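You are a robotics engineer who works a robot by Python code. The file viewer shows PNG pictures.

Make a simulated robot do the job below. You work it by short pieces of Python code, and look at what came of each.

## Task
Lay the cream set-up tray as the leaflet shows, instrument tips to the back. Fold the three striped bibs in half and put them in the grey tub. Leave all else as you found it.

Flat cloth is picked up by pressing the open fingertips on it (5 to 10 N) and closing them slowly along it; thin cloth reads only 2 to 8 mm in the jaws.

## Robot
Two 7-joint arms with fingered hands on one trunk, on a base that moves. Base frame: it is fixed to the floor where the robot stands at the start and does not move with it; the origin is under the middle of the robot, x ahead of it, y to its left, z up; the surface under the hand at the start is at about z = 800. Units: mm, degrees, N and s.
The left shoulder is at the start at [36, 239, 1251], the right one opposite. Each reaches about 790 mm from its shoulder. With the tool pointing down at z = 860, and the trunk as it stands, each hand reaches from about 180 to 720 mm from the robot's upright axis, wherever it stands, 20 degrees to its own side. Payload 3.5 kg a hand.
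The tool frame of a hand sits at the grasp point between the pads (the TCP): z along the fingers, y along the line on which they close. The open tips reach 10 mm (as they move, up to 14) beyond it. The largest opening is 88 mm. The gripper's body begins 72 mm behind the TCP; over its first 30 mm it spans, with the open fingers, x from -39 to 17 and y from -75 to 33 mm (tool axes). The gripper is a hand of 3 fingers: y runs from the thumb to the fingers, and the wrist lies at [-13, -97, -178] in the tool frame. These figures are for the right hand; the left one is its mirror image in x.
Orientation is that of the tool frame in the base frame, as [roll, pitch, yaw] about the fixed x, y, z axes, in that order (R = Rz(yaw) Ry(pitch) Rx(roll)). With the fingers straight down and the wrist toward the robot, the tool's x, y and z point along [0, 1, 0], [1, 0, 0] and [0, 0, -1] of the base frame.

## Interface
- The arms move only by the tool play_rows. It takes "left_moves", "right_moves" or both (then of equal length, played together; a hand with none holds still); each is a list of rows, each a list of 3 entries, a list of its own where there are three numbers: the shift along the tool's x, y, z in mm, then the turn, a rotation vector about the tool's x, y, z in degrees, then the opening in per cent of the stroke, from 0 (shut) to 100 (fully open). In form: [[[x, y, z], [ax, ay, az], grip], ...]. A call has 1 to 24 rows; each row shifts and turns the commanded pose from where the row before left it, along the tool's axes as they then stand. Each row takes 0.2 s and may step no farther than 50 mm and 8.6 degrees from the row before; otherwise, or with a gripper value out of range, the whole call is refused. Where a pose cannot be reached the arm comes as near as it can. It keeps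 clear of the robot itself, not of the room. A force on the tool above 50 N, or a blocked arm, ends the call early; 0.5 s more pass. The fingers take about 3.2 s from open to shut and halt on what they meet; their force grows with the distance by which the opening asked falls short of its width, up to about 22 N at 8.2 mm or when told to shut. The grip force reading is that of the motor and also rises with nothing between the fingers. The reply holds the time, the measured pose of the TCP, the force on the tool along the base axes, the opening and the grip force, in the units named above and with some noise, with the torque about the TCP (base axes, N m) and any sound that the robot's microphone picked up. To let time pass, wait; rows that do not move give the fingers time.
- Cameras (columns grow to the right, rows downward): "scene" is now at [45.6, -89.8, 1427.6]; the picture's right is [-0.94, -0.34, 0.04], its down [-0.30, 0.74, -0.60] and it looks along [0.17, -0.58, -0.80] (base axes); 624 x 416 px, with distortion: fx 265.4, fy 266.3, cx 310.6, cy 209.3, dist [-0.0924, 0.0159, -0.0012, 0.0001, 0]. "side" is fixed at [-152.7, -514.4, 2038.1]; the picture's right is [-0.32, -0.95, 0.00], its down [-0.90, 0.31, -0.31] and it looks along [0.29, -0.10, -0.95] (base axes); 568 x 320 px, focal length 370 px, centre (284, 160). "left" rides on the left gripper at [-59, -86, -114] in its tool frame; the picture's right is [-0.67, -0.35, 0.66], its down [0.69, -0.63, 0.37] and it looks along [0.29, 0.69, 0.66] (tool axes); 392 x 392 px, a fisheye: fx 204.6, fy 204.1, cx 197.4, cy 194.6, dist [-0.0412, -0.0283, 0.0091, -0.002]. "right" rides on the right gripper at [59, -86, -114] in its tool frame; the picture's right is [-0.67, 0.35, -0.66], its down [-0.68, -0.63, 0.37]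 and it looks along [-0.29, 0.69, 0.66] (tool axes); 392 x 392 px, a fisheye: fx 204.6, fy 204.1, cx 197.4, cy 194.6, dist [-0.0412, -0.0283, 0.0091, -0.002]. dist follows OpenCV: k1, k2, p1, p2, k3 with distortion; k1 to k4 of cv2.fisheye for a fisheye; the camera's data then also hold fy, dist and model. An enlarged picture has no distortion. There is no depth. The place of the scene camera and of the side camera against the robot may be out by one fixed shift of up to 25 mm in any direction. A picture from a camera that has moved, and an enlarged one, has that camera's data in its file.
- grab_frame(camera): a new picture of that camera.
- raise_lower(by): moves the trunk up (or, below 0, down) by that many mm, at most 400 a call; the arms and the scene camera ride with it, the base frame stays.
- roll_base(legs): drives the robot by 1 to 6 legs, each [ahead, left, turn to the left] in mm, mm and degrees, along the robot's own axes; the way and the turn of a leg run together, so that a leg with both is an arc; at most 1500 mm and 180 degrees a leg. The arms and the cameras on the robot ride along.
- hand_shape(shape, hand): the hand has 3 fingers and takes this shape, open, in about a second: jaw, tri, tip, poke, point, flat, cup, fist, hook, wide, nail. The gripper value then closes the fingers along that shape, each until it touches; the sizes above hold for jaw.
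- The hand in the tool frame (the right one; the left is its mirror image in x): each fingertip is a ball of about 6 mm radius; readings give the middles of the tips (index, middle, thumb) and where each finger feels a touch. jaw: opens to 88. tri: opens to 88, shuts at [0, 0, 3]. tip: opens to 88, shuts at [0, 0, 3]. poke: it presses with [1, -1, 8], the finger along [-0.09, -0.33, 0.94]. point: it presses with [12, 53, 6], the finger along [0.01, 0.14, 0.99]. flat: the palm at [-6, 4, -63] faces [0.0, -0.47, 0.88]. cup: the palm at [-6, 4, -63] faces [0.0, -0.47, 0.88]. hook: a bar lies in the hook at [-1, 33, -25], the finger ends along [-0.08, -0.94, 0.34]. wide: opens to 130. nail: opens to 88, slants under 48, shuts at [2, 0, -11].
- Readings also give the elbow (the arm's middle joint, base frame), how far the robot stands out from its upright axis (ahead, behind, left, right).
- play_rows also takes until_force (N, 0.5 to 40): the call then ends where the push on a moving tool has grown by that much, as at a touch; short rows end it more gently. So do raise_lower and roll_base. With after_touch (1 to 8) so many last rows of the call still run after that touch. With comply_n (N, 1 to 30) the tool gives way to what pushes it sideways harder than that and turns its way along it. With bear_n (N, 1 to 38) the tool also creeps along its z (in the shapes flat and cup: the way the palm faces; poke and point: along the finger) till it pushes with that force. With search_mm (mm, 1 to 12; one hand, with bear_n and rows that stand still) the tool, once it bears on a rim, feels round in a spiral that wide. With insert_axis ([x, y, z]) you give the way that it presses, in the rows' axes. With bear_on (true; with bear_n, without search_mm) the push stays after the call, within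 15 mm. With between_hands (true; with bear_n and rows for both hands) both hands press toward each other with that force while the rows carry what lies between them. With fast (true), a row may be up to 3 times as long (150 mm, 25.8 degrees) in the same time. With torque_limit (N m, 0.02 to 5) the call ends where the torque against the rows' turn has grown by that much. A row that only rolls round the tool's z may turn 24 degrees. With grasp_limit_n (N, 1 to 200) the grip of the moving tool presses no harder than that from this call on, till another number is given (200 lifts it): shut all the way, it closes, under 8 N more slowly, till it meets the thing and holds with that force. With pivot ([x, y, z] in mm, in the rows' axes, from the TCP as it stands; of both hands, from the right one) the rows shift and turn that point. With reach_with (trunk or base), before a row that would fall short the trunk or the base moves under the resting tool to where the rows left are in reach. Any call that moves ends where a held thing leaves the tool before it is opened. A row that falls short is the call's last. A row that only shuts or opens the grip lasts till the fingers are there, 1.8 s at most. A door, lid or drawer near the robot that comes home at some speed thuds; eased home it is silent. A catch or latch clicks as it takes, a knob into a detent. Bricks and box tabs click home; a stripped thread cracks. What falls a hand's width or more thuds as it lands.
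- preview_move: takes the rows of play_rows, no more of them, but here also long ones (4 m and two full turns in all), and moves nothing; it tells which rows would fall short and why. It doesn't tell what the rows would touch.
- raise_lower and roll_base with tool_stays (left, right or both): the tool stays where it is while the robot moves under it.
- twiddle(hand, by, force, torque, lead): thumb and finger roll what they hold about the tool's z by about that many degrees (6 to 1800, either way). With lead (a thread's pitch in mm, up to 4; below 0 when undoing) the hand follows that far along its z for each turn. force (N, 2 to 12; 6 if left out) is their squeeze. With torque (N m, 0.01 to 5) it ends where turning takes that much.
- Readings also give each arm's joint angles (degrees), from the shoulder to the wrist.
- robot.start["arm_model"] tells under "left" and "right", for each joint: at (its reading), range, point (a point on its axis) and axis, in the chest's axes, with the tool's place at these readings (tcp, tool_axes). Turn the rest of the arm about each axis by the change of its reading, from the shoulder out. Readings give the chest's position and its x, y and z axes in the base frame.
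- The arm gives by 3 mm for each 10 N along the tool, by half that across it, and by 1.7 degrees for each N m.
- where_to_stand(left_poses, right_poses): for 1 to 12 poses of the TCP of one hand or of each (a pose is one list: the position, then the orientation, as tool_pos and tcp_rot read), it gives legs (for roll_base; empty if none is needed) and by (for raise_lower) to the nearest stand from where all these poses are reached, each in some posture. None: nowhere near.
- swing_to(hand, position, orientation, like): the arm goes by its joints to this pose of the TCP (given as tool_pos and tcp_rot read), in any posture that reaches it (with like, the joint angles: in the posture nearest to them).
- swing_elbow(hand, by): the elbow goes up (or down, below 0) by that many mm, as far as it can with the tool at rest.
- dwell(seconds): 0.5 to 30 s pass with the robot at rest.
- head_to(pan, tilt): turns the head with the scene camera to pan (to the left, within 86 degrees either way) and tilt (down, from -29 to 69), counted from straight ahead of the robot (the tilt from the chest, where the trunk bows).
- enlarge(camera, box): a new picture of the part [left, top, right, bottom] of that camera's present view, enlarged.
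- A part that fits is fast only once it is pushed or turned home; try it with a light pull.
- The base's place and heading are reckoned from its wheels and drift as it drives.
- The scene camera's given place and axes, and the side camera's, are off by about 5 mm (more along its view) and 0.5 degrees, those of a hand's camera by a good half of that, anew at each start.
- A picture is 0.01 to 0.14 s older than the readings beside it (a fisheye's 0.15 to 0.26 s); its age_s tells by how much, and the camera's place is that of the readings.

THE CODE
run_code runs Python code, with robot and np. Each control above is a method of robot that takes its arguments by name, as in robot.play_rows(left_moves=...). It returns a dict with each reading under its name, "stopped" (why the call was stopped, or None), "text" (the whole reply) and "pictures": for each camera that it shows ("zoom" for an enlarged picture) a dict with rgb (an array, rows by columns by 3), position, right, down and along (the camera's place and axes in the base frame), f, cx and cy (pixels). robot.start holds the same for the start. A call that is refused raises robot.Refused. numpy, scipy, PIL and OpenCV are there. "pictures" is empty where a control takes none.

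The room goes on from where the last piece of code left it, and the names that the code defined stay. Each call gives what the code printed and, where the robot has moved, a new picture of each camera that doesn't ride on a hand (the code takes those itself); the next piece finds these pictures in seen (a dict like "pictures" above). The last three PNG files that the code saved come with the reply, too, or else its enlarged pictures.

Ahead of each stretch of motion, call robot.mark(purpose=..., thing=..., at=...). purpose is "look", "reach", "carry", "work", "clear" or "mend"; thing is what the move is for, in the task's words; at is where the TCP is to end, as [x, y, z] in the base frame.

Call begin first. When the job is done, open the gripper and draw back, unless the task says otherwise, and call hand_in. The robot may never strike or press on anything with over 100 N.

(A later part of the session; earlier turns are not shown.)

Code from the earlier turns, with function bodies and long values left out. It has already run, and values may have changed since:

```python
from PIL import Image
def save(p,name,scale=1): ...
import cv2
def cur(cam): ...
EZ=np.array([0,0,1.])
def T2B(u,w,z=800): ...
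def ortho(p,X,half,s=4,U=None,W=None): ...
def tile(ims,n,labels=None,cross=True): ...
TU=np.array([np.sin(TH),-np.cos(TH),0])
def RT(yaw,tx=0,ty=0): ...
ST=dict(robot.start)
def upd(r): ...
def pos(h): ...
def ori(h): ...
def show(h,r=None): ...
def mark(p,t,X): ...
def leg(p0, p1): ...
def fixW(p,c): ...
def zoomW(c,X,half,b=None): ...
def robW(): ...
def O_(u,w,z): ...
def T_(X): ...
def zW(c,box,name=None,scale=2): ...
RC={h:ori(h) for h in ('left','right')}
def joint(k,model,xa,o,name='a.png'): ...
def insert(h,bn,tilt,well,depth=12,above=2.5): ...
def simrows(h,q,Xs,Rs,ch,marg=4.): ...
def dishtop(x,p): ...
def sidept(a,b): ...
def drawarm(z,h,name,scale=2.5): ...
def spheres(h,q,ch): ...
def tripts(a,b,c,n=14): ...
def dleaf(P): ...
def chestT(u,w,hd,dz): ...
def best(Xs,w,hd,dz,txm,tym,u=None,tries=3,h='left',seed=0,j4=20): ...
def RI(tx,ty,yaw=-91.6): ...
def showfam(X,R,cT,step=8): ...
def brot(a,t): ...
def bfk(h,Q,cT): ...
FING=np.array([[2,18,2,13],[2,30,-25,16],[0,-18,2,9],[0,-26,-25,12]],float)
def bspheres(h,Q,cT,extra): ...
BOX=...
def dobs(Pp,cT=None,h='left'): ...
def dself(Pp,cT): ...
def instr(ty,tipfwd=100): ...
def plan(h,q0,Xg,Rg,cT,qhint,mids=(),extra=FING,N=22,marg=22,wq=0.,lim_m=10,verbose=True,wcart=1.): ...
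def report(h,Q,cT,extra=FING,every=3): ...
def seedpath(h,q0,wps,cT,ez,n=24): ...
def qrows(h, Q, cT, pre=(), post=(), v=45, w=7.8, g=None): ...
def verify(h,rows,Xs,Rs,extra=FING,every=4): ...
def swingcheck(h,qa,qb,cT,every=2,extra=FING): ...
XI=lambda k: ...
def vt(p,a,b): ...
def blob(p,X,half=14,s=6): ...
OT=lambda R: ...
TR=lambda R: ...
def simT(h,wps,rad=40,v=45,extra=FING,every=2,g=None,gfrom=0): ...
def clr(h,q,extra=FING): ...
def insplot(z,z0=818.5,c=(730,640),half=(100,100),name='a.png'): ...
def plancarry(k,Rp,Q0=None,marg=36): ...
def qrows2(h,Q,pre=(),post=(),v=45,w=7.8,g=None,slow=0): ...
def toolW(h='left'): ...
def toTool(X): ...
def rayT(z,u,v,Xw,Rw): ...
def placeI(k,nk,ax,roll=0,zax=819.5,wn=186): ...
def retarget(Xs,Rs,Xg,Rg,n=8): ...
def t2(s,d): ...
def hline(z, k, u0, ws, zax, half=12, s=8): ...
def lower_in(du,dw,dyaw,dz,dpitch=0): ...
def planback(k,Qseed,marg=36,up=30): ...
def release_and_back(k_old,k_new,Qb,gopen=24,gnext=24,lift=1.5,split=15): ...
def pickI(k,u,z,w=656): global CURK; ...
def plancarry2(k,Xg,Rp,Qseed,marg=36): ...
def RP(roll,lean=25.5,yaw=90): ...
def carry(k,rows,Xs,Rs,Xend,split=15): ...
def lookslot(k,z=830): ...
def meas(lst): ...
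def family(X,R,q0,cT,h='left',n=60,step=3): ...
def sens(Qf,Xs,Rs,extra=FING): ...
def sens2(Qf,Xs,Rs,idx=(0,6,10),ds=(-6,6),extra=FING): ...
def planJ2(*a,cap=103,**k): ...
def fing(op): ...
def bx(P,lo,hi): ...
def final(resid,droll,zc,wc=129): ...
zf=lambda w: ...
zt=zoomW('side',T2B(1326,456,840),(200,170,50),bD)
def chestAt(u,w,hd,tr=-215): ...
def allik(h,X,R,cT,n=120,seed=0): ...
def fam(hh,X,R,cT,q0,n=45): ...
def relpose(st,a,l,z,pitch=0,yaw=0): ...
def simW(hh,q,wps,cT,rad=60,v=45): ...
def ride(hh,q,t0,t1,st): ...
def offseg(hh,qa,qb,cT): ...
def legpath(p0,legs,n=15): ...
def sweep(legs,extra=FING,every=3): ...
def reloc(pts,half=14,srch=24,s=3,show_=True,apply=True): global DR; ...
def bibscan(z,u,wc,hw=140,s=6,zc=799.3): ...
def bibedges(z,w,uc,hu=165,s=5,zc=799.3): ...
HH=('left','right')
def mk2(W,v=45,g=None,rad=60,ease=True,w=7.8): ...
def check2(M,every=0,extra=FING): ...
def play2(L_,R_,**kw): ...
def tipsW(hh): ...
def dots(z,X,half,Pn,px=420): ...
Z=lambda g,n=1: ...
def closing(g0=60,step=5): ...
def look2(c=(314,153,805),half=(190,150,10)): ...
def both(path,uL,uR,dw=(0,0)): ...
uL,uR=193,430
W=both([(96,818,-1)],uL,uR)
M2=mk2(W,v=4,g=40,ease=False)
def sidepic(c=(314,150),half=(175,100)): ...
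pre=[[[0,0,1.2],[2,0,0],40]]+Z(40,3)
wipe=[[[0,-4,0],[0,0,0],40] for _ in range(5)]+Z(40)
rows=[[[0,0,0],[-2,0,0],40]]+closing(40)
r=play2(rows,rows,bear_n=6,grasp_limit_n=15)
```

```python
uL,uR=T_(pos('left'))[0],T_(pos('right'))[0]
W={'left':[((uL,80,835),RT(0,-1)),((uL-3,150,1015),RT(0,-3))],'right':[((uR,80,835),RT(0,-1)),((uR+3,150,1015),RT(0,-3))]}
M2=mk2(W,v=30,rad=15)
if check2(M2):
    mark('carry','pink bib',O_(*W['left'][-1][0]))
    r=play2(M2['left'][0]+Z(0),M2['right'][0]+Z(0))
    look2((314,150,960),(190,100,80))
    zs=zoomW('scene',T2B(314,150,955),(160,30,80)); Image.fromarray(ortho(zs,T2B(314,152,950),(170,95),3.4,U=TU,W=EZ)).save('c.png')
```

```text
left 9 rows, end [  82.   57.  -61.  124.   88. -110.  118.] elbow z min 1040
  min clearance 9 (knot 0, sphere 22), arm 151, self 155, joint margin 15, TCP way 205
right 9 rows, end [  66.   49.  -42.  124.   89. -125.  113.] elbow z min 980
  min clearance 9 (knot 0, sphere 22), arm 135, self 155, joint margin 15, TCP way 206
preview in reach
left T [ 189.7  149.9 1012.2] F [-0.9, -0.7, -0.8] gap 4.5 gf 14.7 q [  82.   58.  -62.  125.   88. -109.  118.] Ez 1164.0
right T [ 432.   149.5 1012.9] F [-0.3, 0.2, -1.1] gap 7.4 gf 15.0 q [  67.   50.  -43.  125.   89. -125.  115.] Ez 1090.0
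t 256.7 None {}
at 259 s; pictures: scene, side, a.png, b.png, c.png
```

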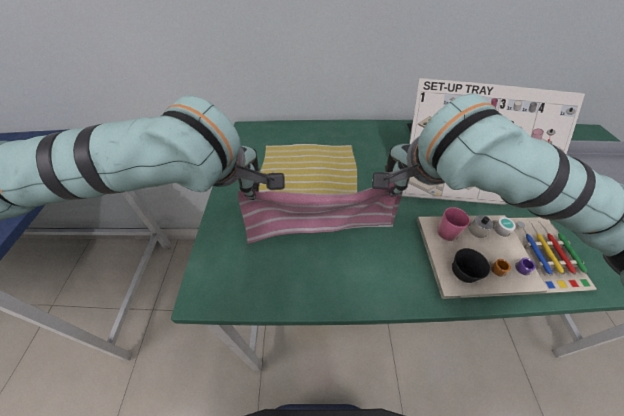

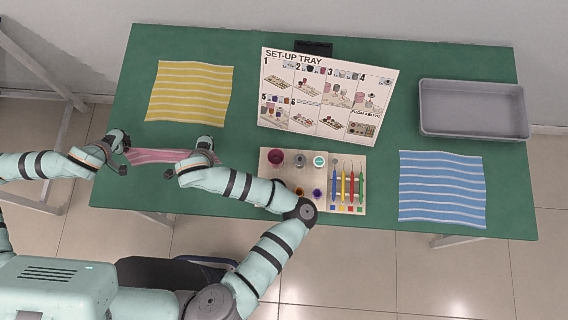

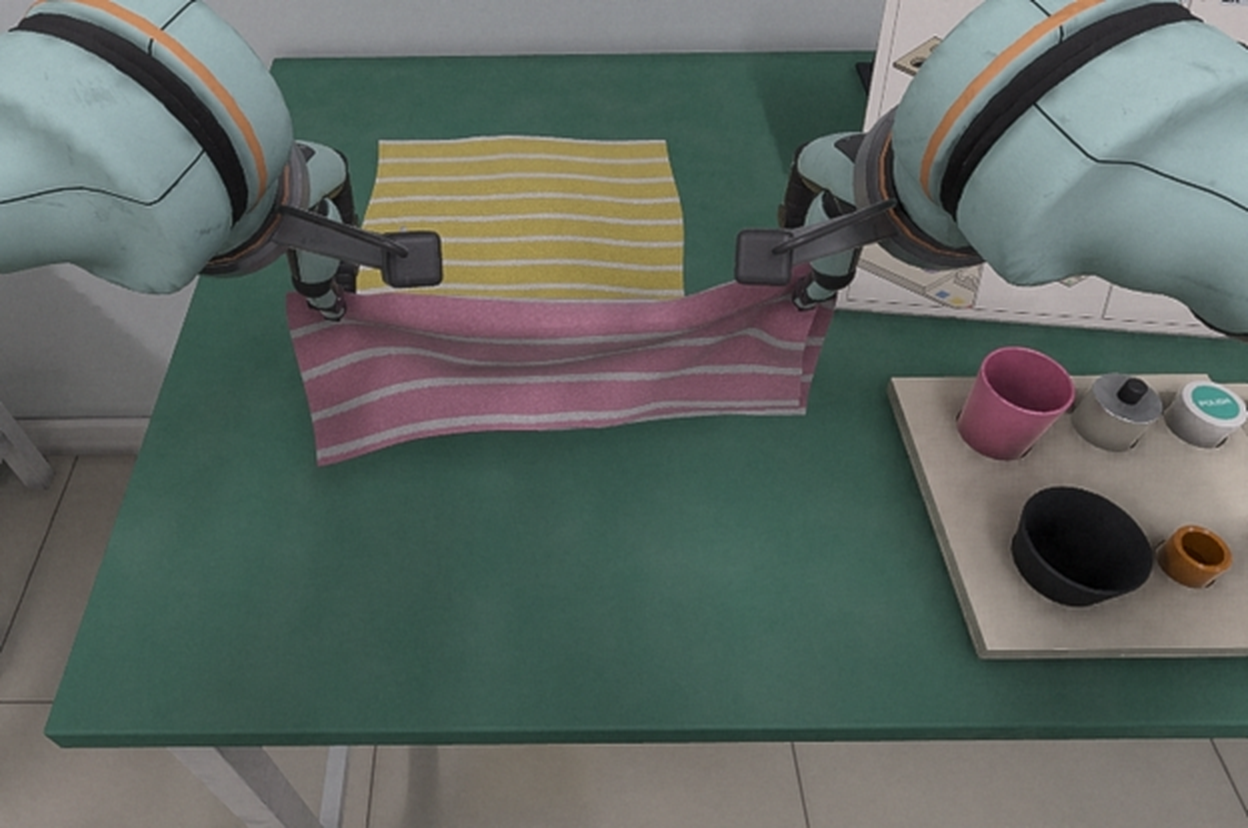

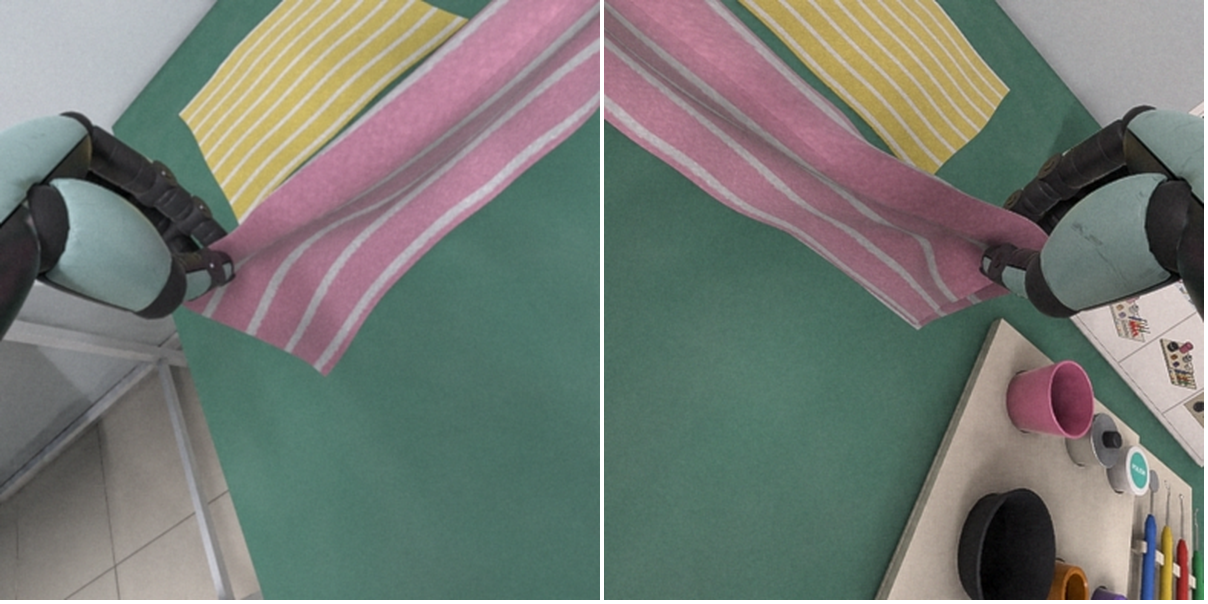

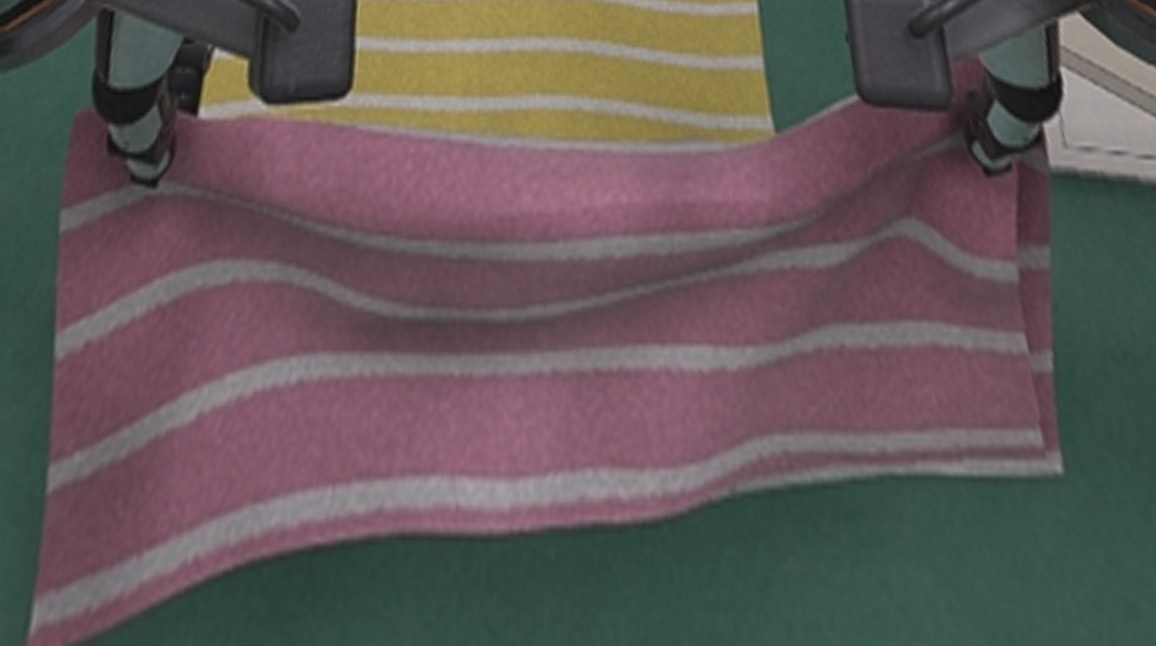

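```python
p0=robW(); p1=(880,-337,0); p2=(1258,-232,0)
legs=[leg(p0,p1),leg(p1,p2)]; print(legs)
CLOTH=np.r_[FING,[[0,0,60,25],[0,0,100,22]]]
sweep(legs,CLOTH,every=4)
cS=chestAt(*p2,-91)
def tubpath(zf=0): return [(450,985,-14),(512,950,-20),(472,882+zf,-16),(428,842+zf,-12),(392,817+zf,-8)]
sv=BOX[-1]; BOX[-1:]=[((1107,321,790),(1486,335,862)),((1107,526,790),(1486,541,862)),((1107,321,790),(1120,541,862)),((1474,321,790),(1486,541,862))]
for hh,u in(('left',1179),('right',1421)):
    Q=simW(hh,ST[hh+'_joint angles'],[((u,w,z),RT(0,p)) for w,z,p in tubpath()],cS,rad=[40,25,30,30],v=28); report(hh,Q,cS,FING,3)
```

```text
[[2.8947865900826013, -574.908249012176, 0.5156807296552159], [105.00000000000003, -378.0, 0.0]]
[ 343. -337.   -0.] [ 93.  94. 170. 152.]
[ 497. -338.   -0.] [ 93.  21. 170. 262.]
[ 650. -338.   -0.] [ 62.  57. 170. 401.]
[ 803. -337.   -0.] [ 38.  69. 170. 447.]
[ 930. -323.    0.] [ 58.  94. 156. 323.]
[1031. -295.    0.] [ 74.  94. 128. 219.]
[1132. -267.    0.] [ 93.  87. 100. 118.]
[1233. -239.    0.] [65. 64. 72. 37.]
end [1258. -232.    0.] min: left,right,body,leg [22. 21. 65. 30.]
  0 tcp [1141.  264. 1015.] yaw 0 z [ 0.   0.1 -1. ] q [  81.   56.  -62.  122.   86. -108.  116.] E [ 850.   90. 1160.] clr 144(#22) self 192
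  3 tcp [1157.  340. 1003.] yaw 0 z [ 0.   0.1 -1. ] q [ 79.  48. -61. 106.  73. -99. 103.] E [ 881.  107. 1135.] clr 127(#24) self 256
  6 tcp [1173.  419.  990.] yaw 0 z [ 0.   0.2 -1. ] q [ 80.  39. -62.  86.  61. -86.  91.] E [ 925.  124. 1121.] clr 124(#24) self 255
  9 tcp [1179.  494.  960.] yaw 0 z [-0.   0.3 -0.9] q [ 81.  29. -64.  63.  48. -66.  81.] E [ 974.  133. 1107.] clr 89(#22) self 238
  12 tcp [1179.  475.  890.] yaw 0 z [ 0.   0.3 -1. ] q [ 75.  28. -67.  63.  42. -63.  85.] E [ 972.  124. 1073.] clr 32(#22) self 234
  15 tcp [1179.  416.  834.] yaw 0 z [ 0.   0.2 -1. ] q [ 68.  30. -68.  74.  42. -70.  91.] E [ 949.  108. 1043.] clr 21(#24) self 237
  17 tcp [1179.  392.  817.] yaw 0 z [-0.   0.1 -1. ] q [ 66.  31. -68.  78.  44. -73.  93.] E [ 941.  102. 1035.] clr -3(#21) self 237
  min clearance -3 (knot 17, sphere 21), arm 78, self 192, joint margin 22, TCP way 432
  0 tcp [1384.  265. 1016.] yaw 0 z [-0.   0.1 -1. ] q [  66.   49.  -42.  123.   86. -123.  111.] E [1656.   81. 1086.] clr 145(#22) self 194
  3 tcp [1399.  341. 1003.] yaw 0 z [-0.   0.1 -1. ] q [  63.   45.  -39.  108.   70. -109.   92.] E [1642.   82. 1063.] clr 128(#24) self 262
  6 tcp [1415.  420.  990.] yaw 0 z [-0.   0.2 -1. ] q [ 64.  41. -39.  91.  57. -90.  76.] E [1622.   92. 1061.] clr 127(#24) self 258
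  9 tcp [1421.  494.  960.] yaw -0 z [ 0.   0.3 -0.9] q [ 68.  34. -42.  69.  44. -67.  64.] E [1588.  107. 1061.] clr 89(#22) self 246
  12 tcp [1421.  475.  889.] yaw -0 z [ 0.   0.3 -1. ] q [ 61.  33. -44.  70.  38. -63.  67.] E [1590.   91. 1028.] clr 32(#22) self 239
  15 tcp [1421.  416.  834.] yaw -0 z [ 0.   0.2 -1. ] q [ 53.  35. -45.  80.  39. -69.  72.] E [1611.   62.  996.] clr 21(#24) self 222
  17 tcp [1421.  392.  817.] yaw -0 z [ 0.   0.1 -1. ] q [ 50.  36. -45.  84.  40. -72.  73.] E [1618.   51.  987.] clr -3(#21) self 218
  min clearance -3 (knot 17, sphere 21), arm 78, self 194, joint margin 21, TCP way 432
at 259 s; pictures: none, as the robot has not moved
```

```python
mark('carry','pink bib',O_(1179,395,817))
r=upd(robot.roll_base(legs=legs)); print(r['stopped'],robW(),{k:v for k,v in r.items() if k not in robot.start})
RC['left']=ori('left'); RC['right']=ori('right'); show('left'); show('right')
LMT={'bBL':(1052,281,799.3),'bFL':(1045,26,799.3),'bFR':(1335,23,799.3),'bBR':(1342,278,799.3),'tFR':(1503,0,797),'tBR':(1503,740,797),'mark':(900,57,803.3),'mark2':(840,57,803.3),'leaf':(962,285,799)}
reloc(LMT,srch=34)
save(cur('scene'),'b.png',2)
```

```text
None [1266.68 -232.53   -0.42] {}
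left t 264.3 stop None pos [   63.5 -1123.1  1011.9] rot [177.2, 0.2, 66.2] F [-1.4, -1.2, -0.7] gap 4.5 gf 14.4 q [81.8, 57.7, -61.8, 124.7, 87.5, -108.9, 117.7] elbow [28.0, -789.0, 1164.0] chest [-415.5, -1038.4, 1155.5]
right t 264.3 stop None pos [  -33.8 -1344.8  1013.3] rot [176.8, 0.0, 66.6] F [-0.1, 0.4, -0.6] gap 7.4 gf 14.6 q [66.6, 49.9, -43.0, 124.8, 88.9, -125.2, 114.7] elbow [-305.0, -1529.0, 1089.0] chest [-415.5, -1038.4, 1155.5]
['bFR', 'tFR', 'tBR', 'mark', 'mark2'] [-1.47  9.91  0.53] [[0.5, -0.2], [0.6, -0.7], [-0.9, 0.0], [0.1, 0.4], [-0.2, 0.5]]
[1262.68 -233.63   -0.2 ]
at 265 s; pictures: scene, side, a.png, b.png
```

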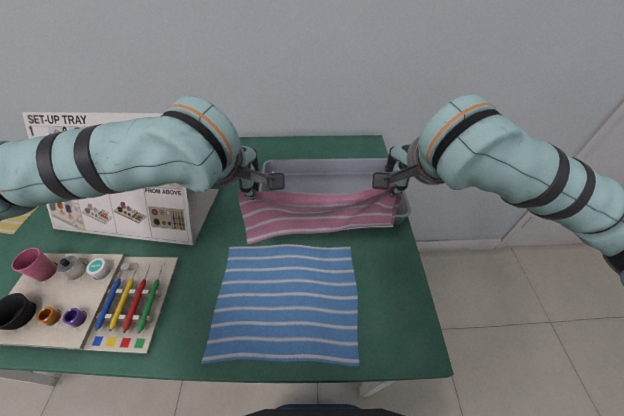

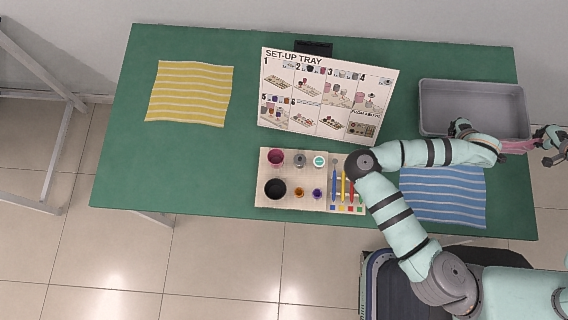

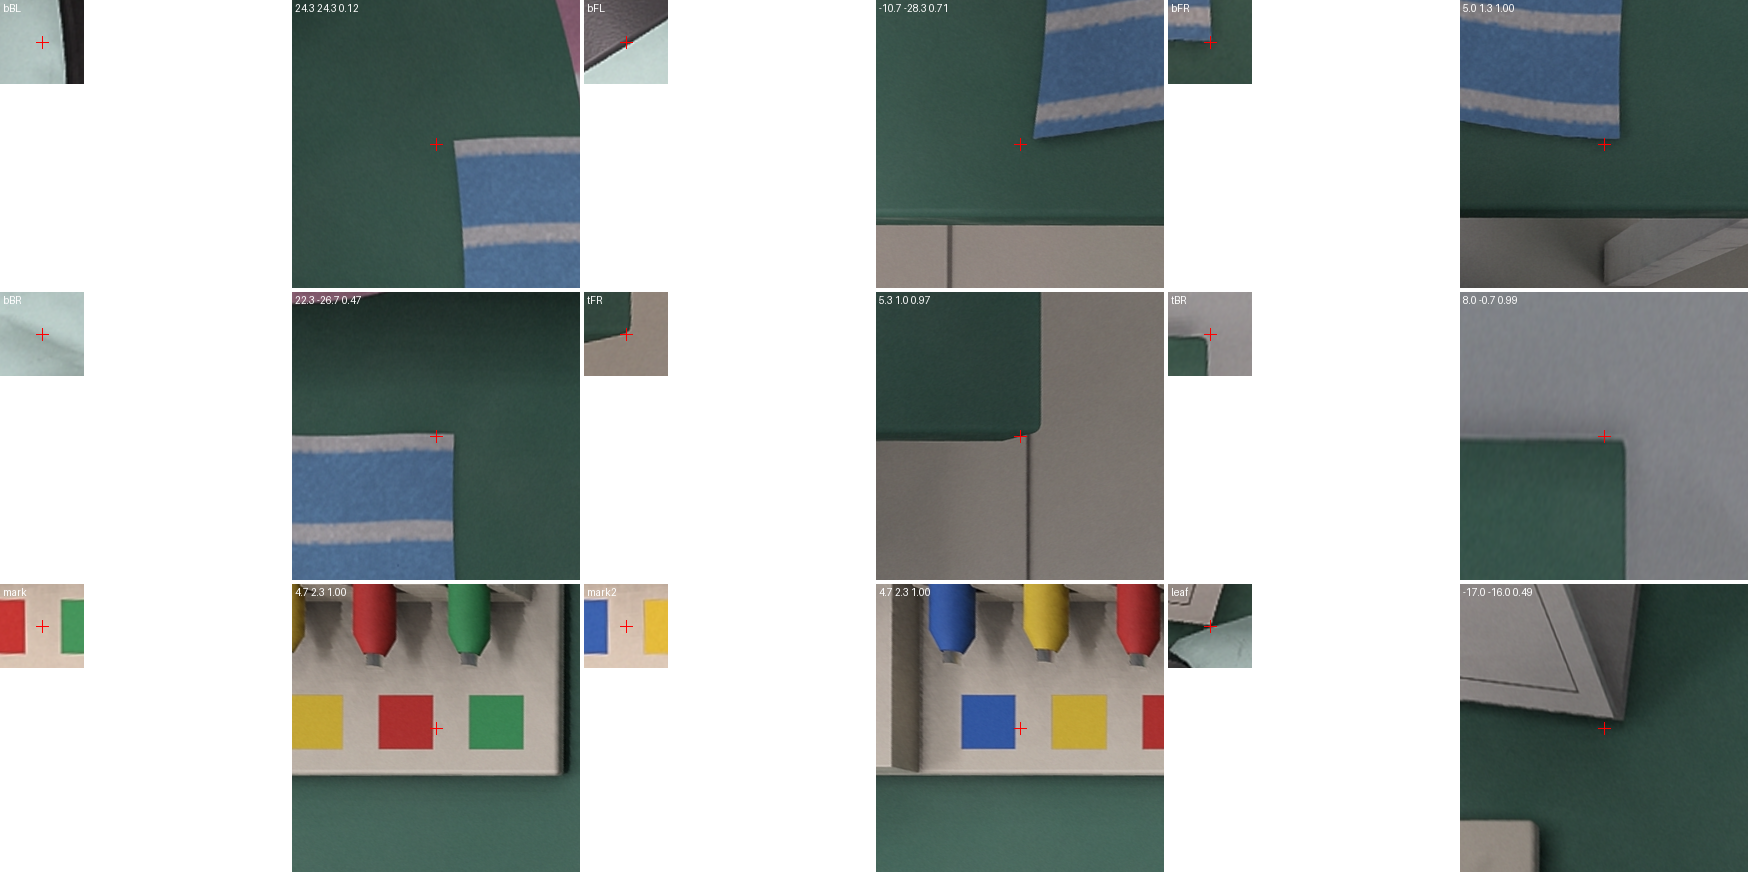

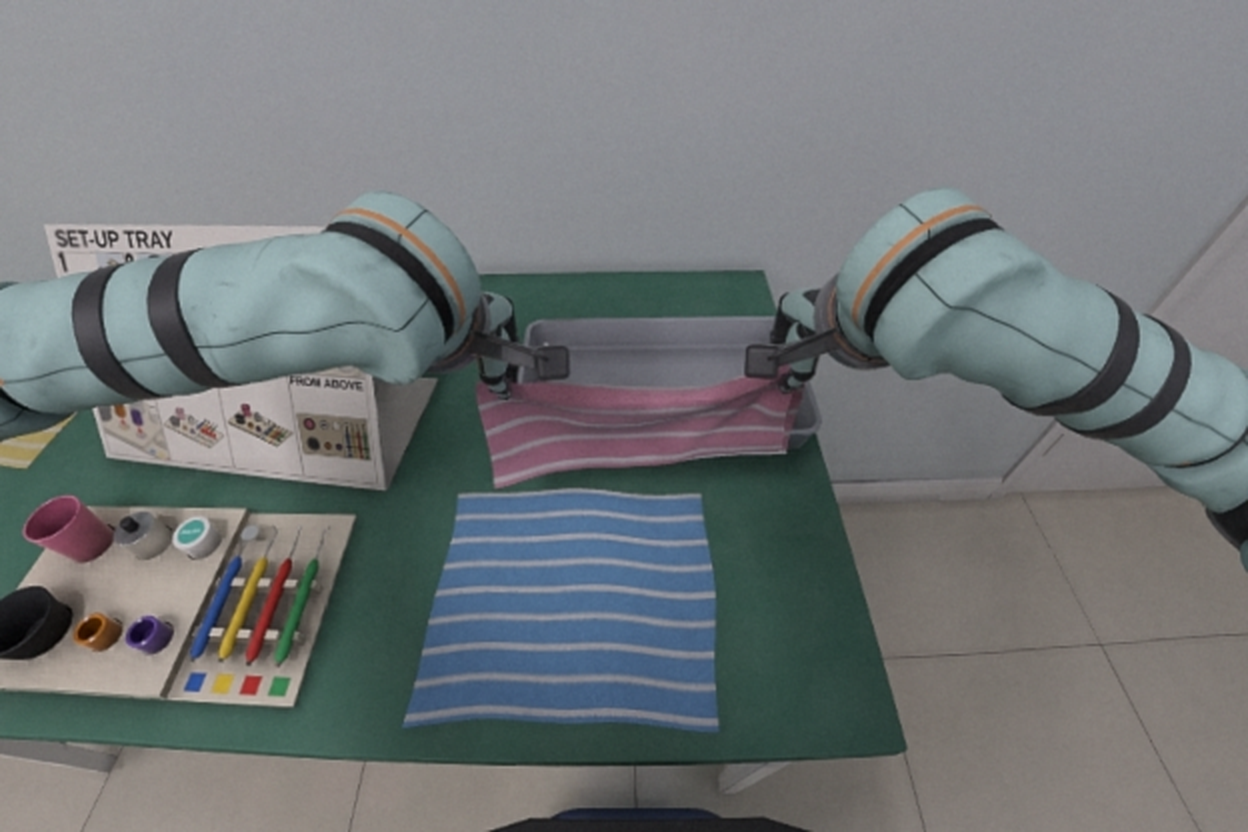

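```python
zts=zoomW('scene',T2B(1298,432,840),(200,120,30))
ims=[ortho(z,T2B(1298,432,860),(215,130),2.4) for z in(zt,zts)]
zl=fixW(cur('left'),'left'); zr=fixW(cur('right'),'right')
ims+=[ortho(z,T2B(1298,432,860),(215,130),2.4) for z in(zl,zr)]
def grid(im,c,half,s,step=20):
    im=im.copy()
    for u in np.arange(np.ceil((c[0]-half[0])/step)*step,c[0]+half[0],step):
        for w in np.arange(np.ceil((c[1]-half[1])/step)*step,c[1]+half[1],step):
            cv2.circle(im,(int((u-c[0]+half[0])*s),int((c[1]+half[1]-w)*s)),2 if(u%100==0 and w%100==0) else 1,(255,0,0) if(u%100==0 or w%100==0) else (255,255,0),-1)
    return im
tile([grid(i,(1298,432),(215,130),2.4) for i in ims[:2]],1,cross=False).save('a.png')
tile([grid(ortho(z,T2B(1298,432,800),(215,130),2.4),(1298,432),(215,130),2.4) for z in(zt,zts)],1,cross=False).save('b.png')
save(zts,'c.png',2)
```

```text
at 265 s; pictures: a.png, b.png, c.png
```

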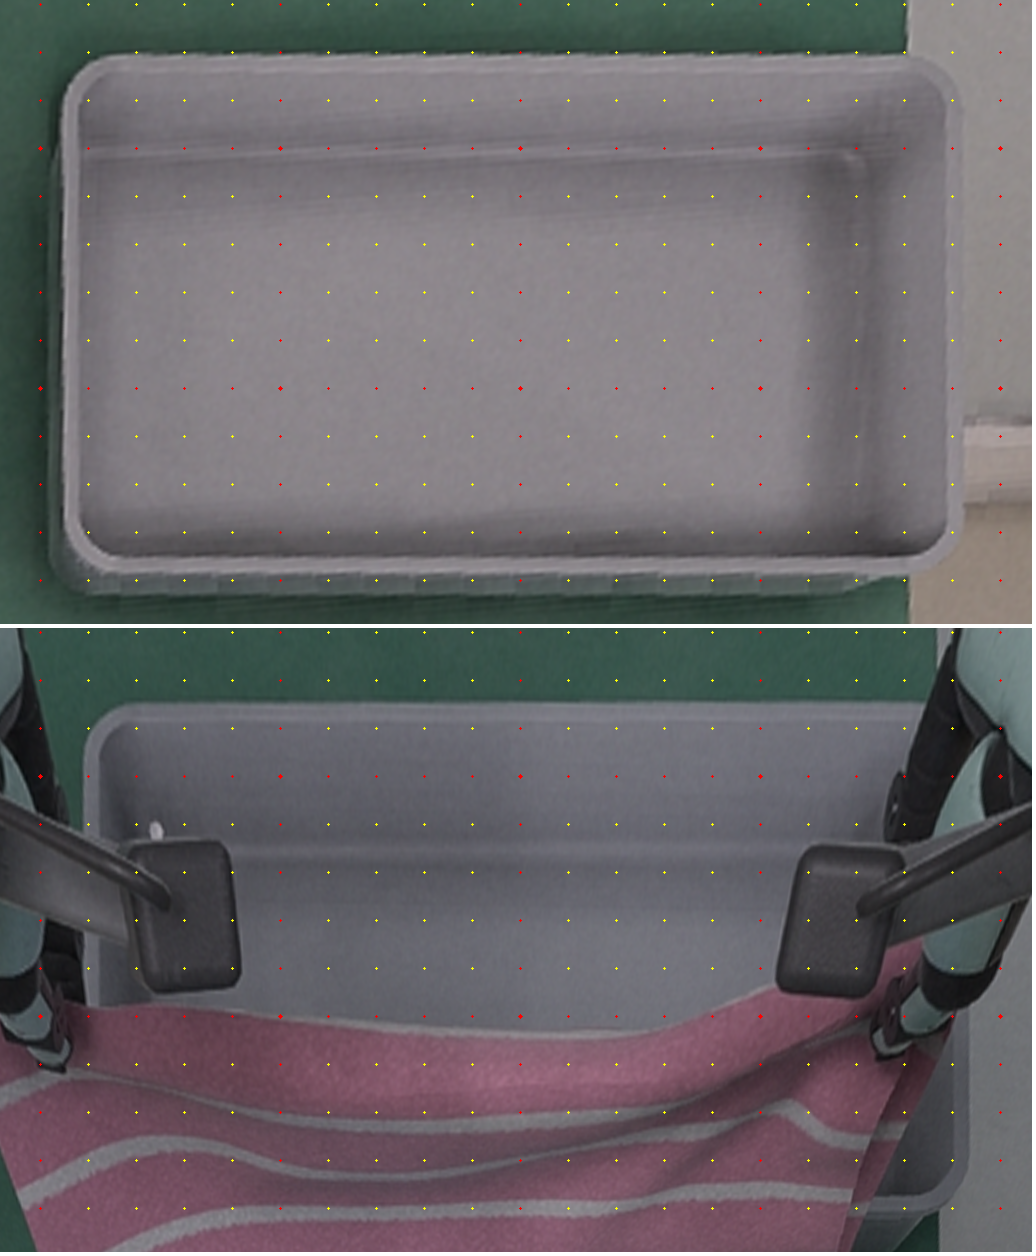

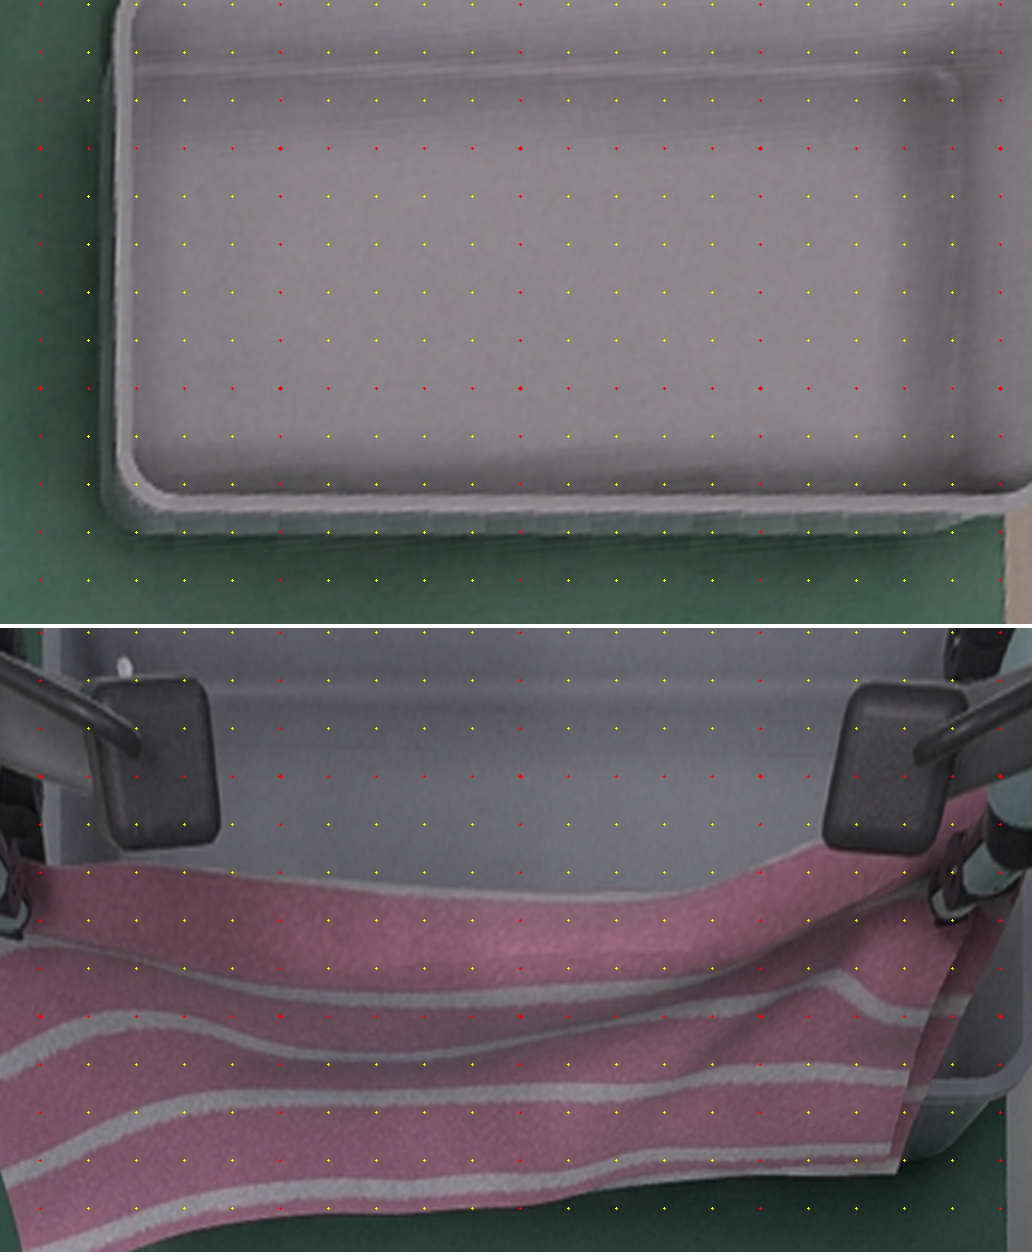

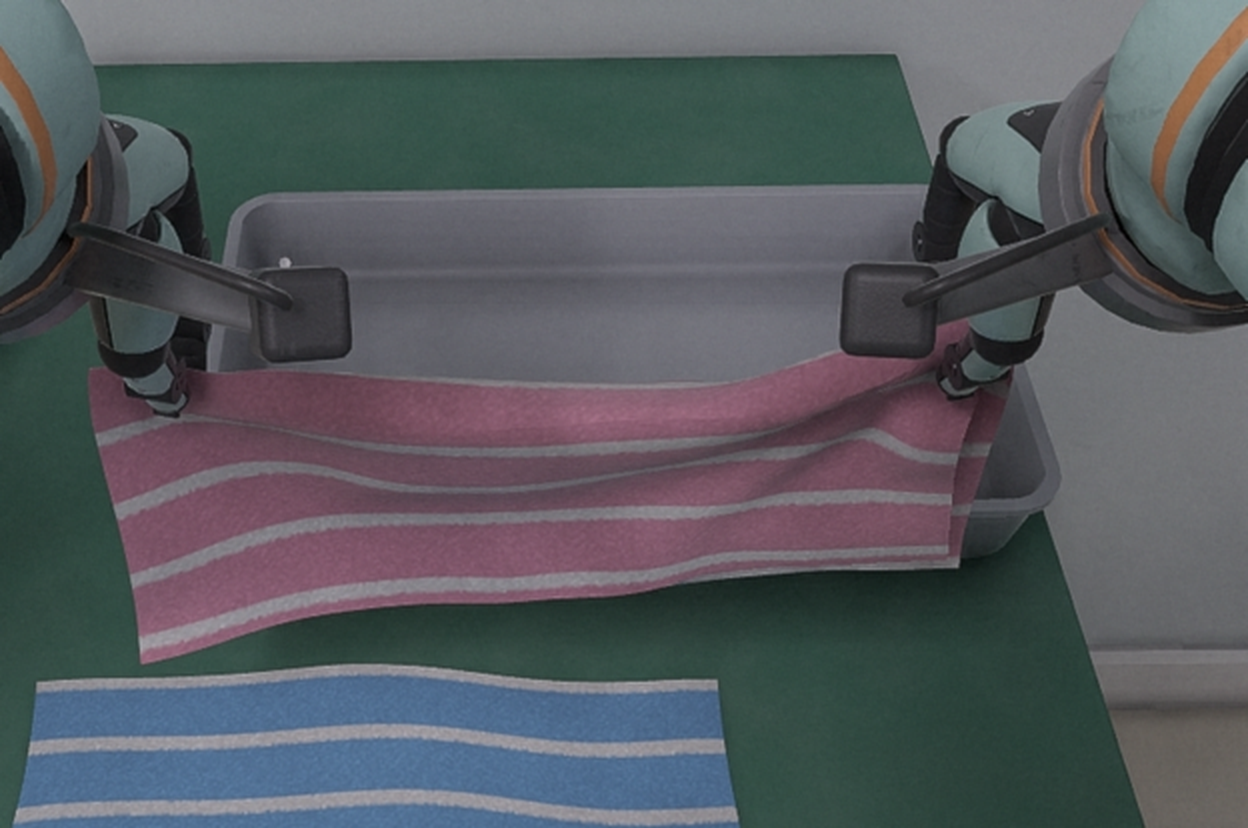

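```python
BOX[-4:]=[((1113,328,790),(1491,340,850)),((1113,535,790),(1491,546,850)),((1113,328,790),(1126,546,850)),((1480,328,790),(1491,546,850))]
def laypath(wf,zf): return [(440,990,-13),(wf+124,952+zf-820,-21),(wf+78,882+zf-820,-17),(wf+36,843+zf-820,-12),(wf,zf,-8)]
def lay(name,uL,uR,wf,zf,dw=(0,0),v=27):
    W=both(laypath(wf,zf),uL,uR,dw); M2=mk2(W,v=v,rad=[45,25,30,30]); print(np.round([T_(x) for x in M2['left'][1]])[:,1:].tolist())
    if check2(M2) and len(M2['left'][0])<24:
        mark('carry',name,O_(*W['left'][-1][0]))
        return play2(M2['left'][0]+Z(0),M2['right'][0]+Z(0))
def tubpic():
    save(zoomW('scene',T2B(1302,437,820),(190,110,20)),'a.png',2)
    tile([np.array(Image.fromarray(zW(hh,[110,70,370,330] if hh=='left' else [22,70,282,330])['rgb'].astype(np.uint8)).resize((600,600),Image.LANCZOS)) for hh in HH],2,cross=False).save('b.png')
    tile([grid(ortho(zoomW(c,T2B(1302,437,810),(195,110,10)),T2B(1302,437,806),(200,115),2.6),(1302,437),(200,115),2.6) for c in('side','scene')],1,cross=False).save('c.png')
print(T_(pos('left')),T_(pos('right')))
r=lay('pink bib',1181,1423.5,405,820,dw=(0,6))
tubpic()
```

```text
[1147.17  253.96 1011.49] [1389.28  253.97 1012.89]
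[[266.0, 1010.0], [289.0, 1007.0], [315.0, 1004.0], [340.0, 1002.0], [366.0, 999.0], [392.0, 996.0], [417.0, 992.0], [443.0, 986.0], [468.0, 978.0], [492.0, 968.0], [515.0, 956.0], [516.0, 932.0], [501.0, 910.0], [486.0, 889.0], [469.0, 869.0], [449.0, 851.0], [429.0, 835.0], [413.0, 825.0], [405.0, 820.0]]
left 19 rows, end [ 67.  31. -67.  76.  45. -71.  91.] elbow z min 1036
  min clearance 8 (knot 18, sphere 24), arm 90, self 192, joint margin 22, TCP way 444
right 19 rows, end [ 53.  34. -45.  79.  41. -70.  70.] elbow z min 992
  min clearance 8 (knot 18, sphere 24), arm 88, self 195, joint margin 21, TCP way 449
preview in reach
left T [1182.6  405.8  819.5] F [-0.3, -0.3, 0.7] gap 2.4 gf 14.5 q [ 68.  32. -68.  77.  45. -71.  91.] Ez 1040.0
right T [1425.9  411.1  819.3] F [1.3, 2.0, 0.5] gap 7.4 gf 14.5 q [ 53.  34. -46.  80.  41. -71.  71.] Ez 993.0
t 269.5 None {}
at 269 s; pictures: scene, side, a.png, b.png, c.png
```

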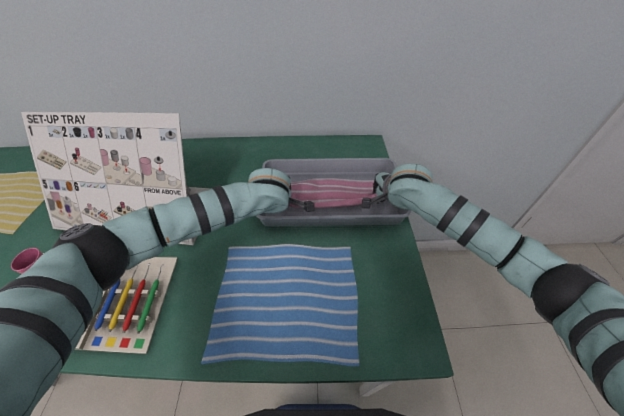

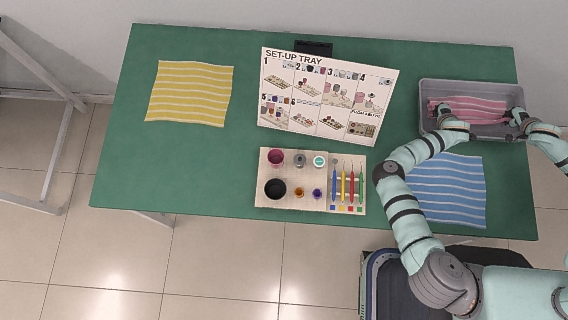

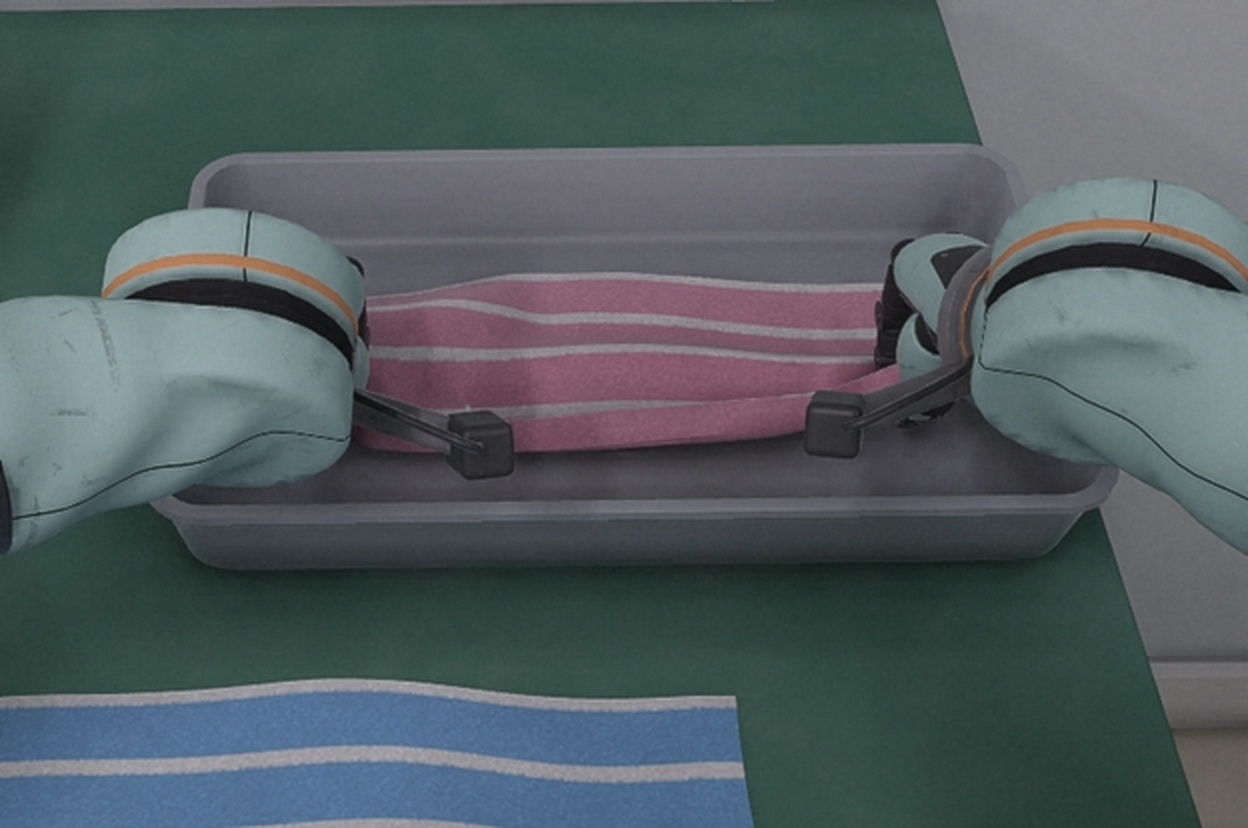

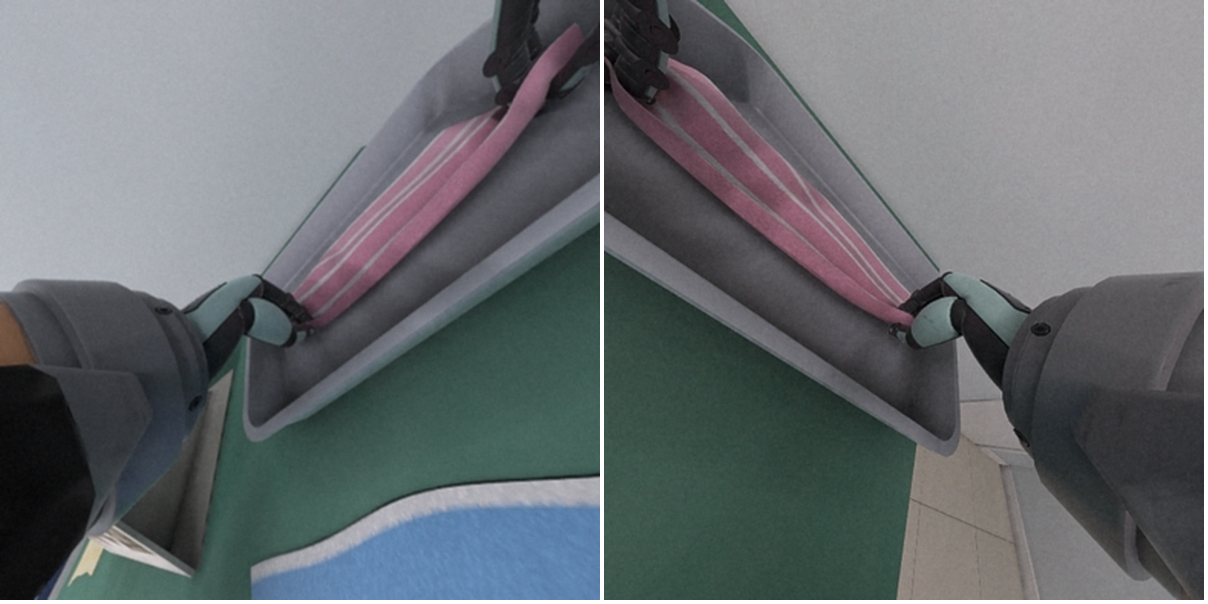

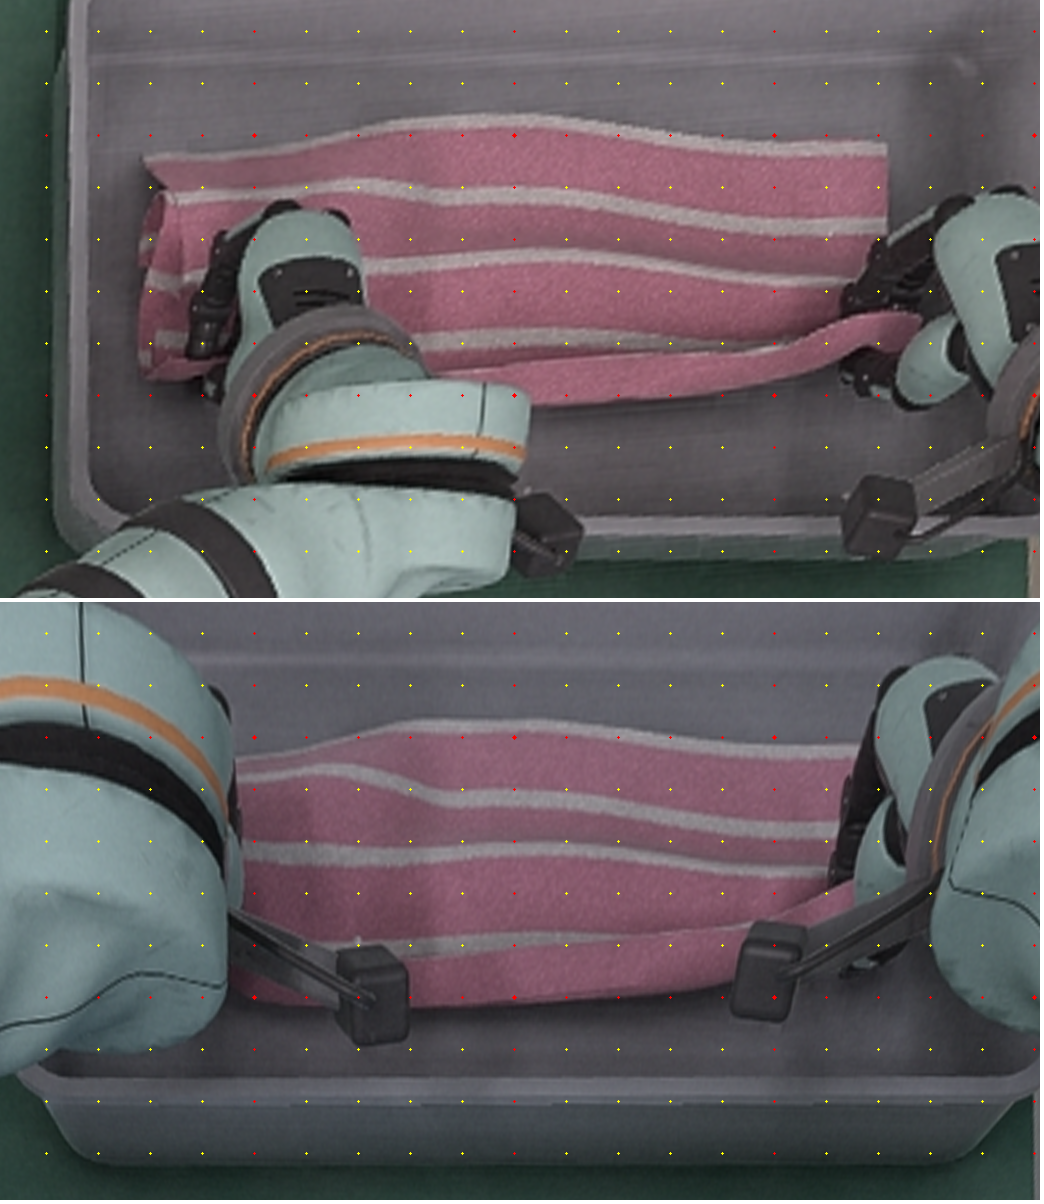

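```python
save(zoomW('side',T2B(1185,455,808),(40,50,10)),'a.png',2)
save(zoomW('right',T2B(1200,455,808),(50,55,10)),'b.png',2)
save(zoomW('left',T2B(1190,455,808),(35,45,8)),'c.png',2)
```

```text
at 269 s; pictures: a.png, b.png, c.png
```

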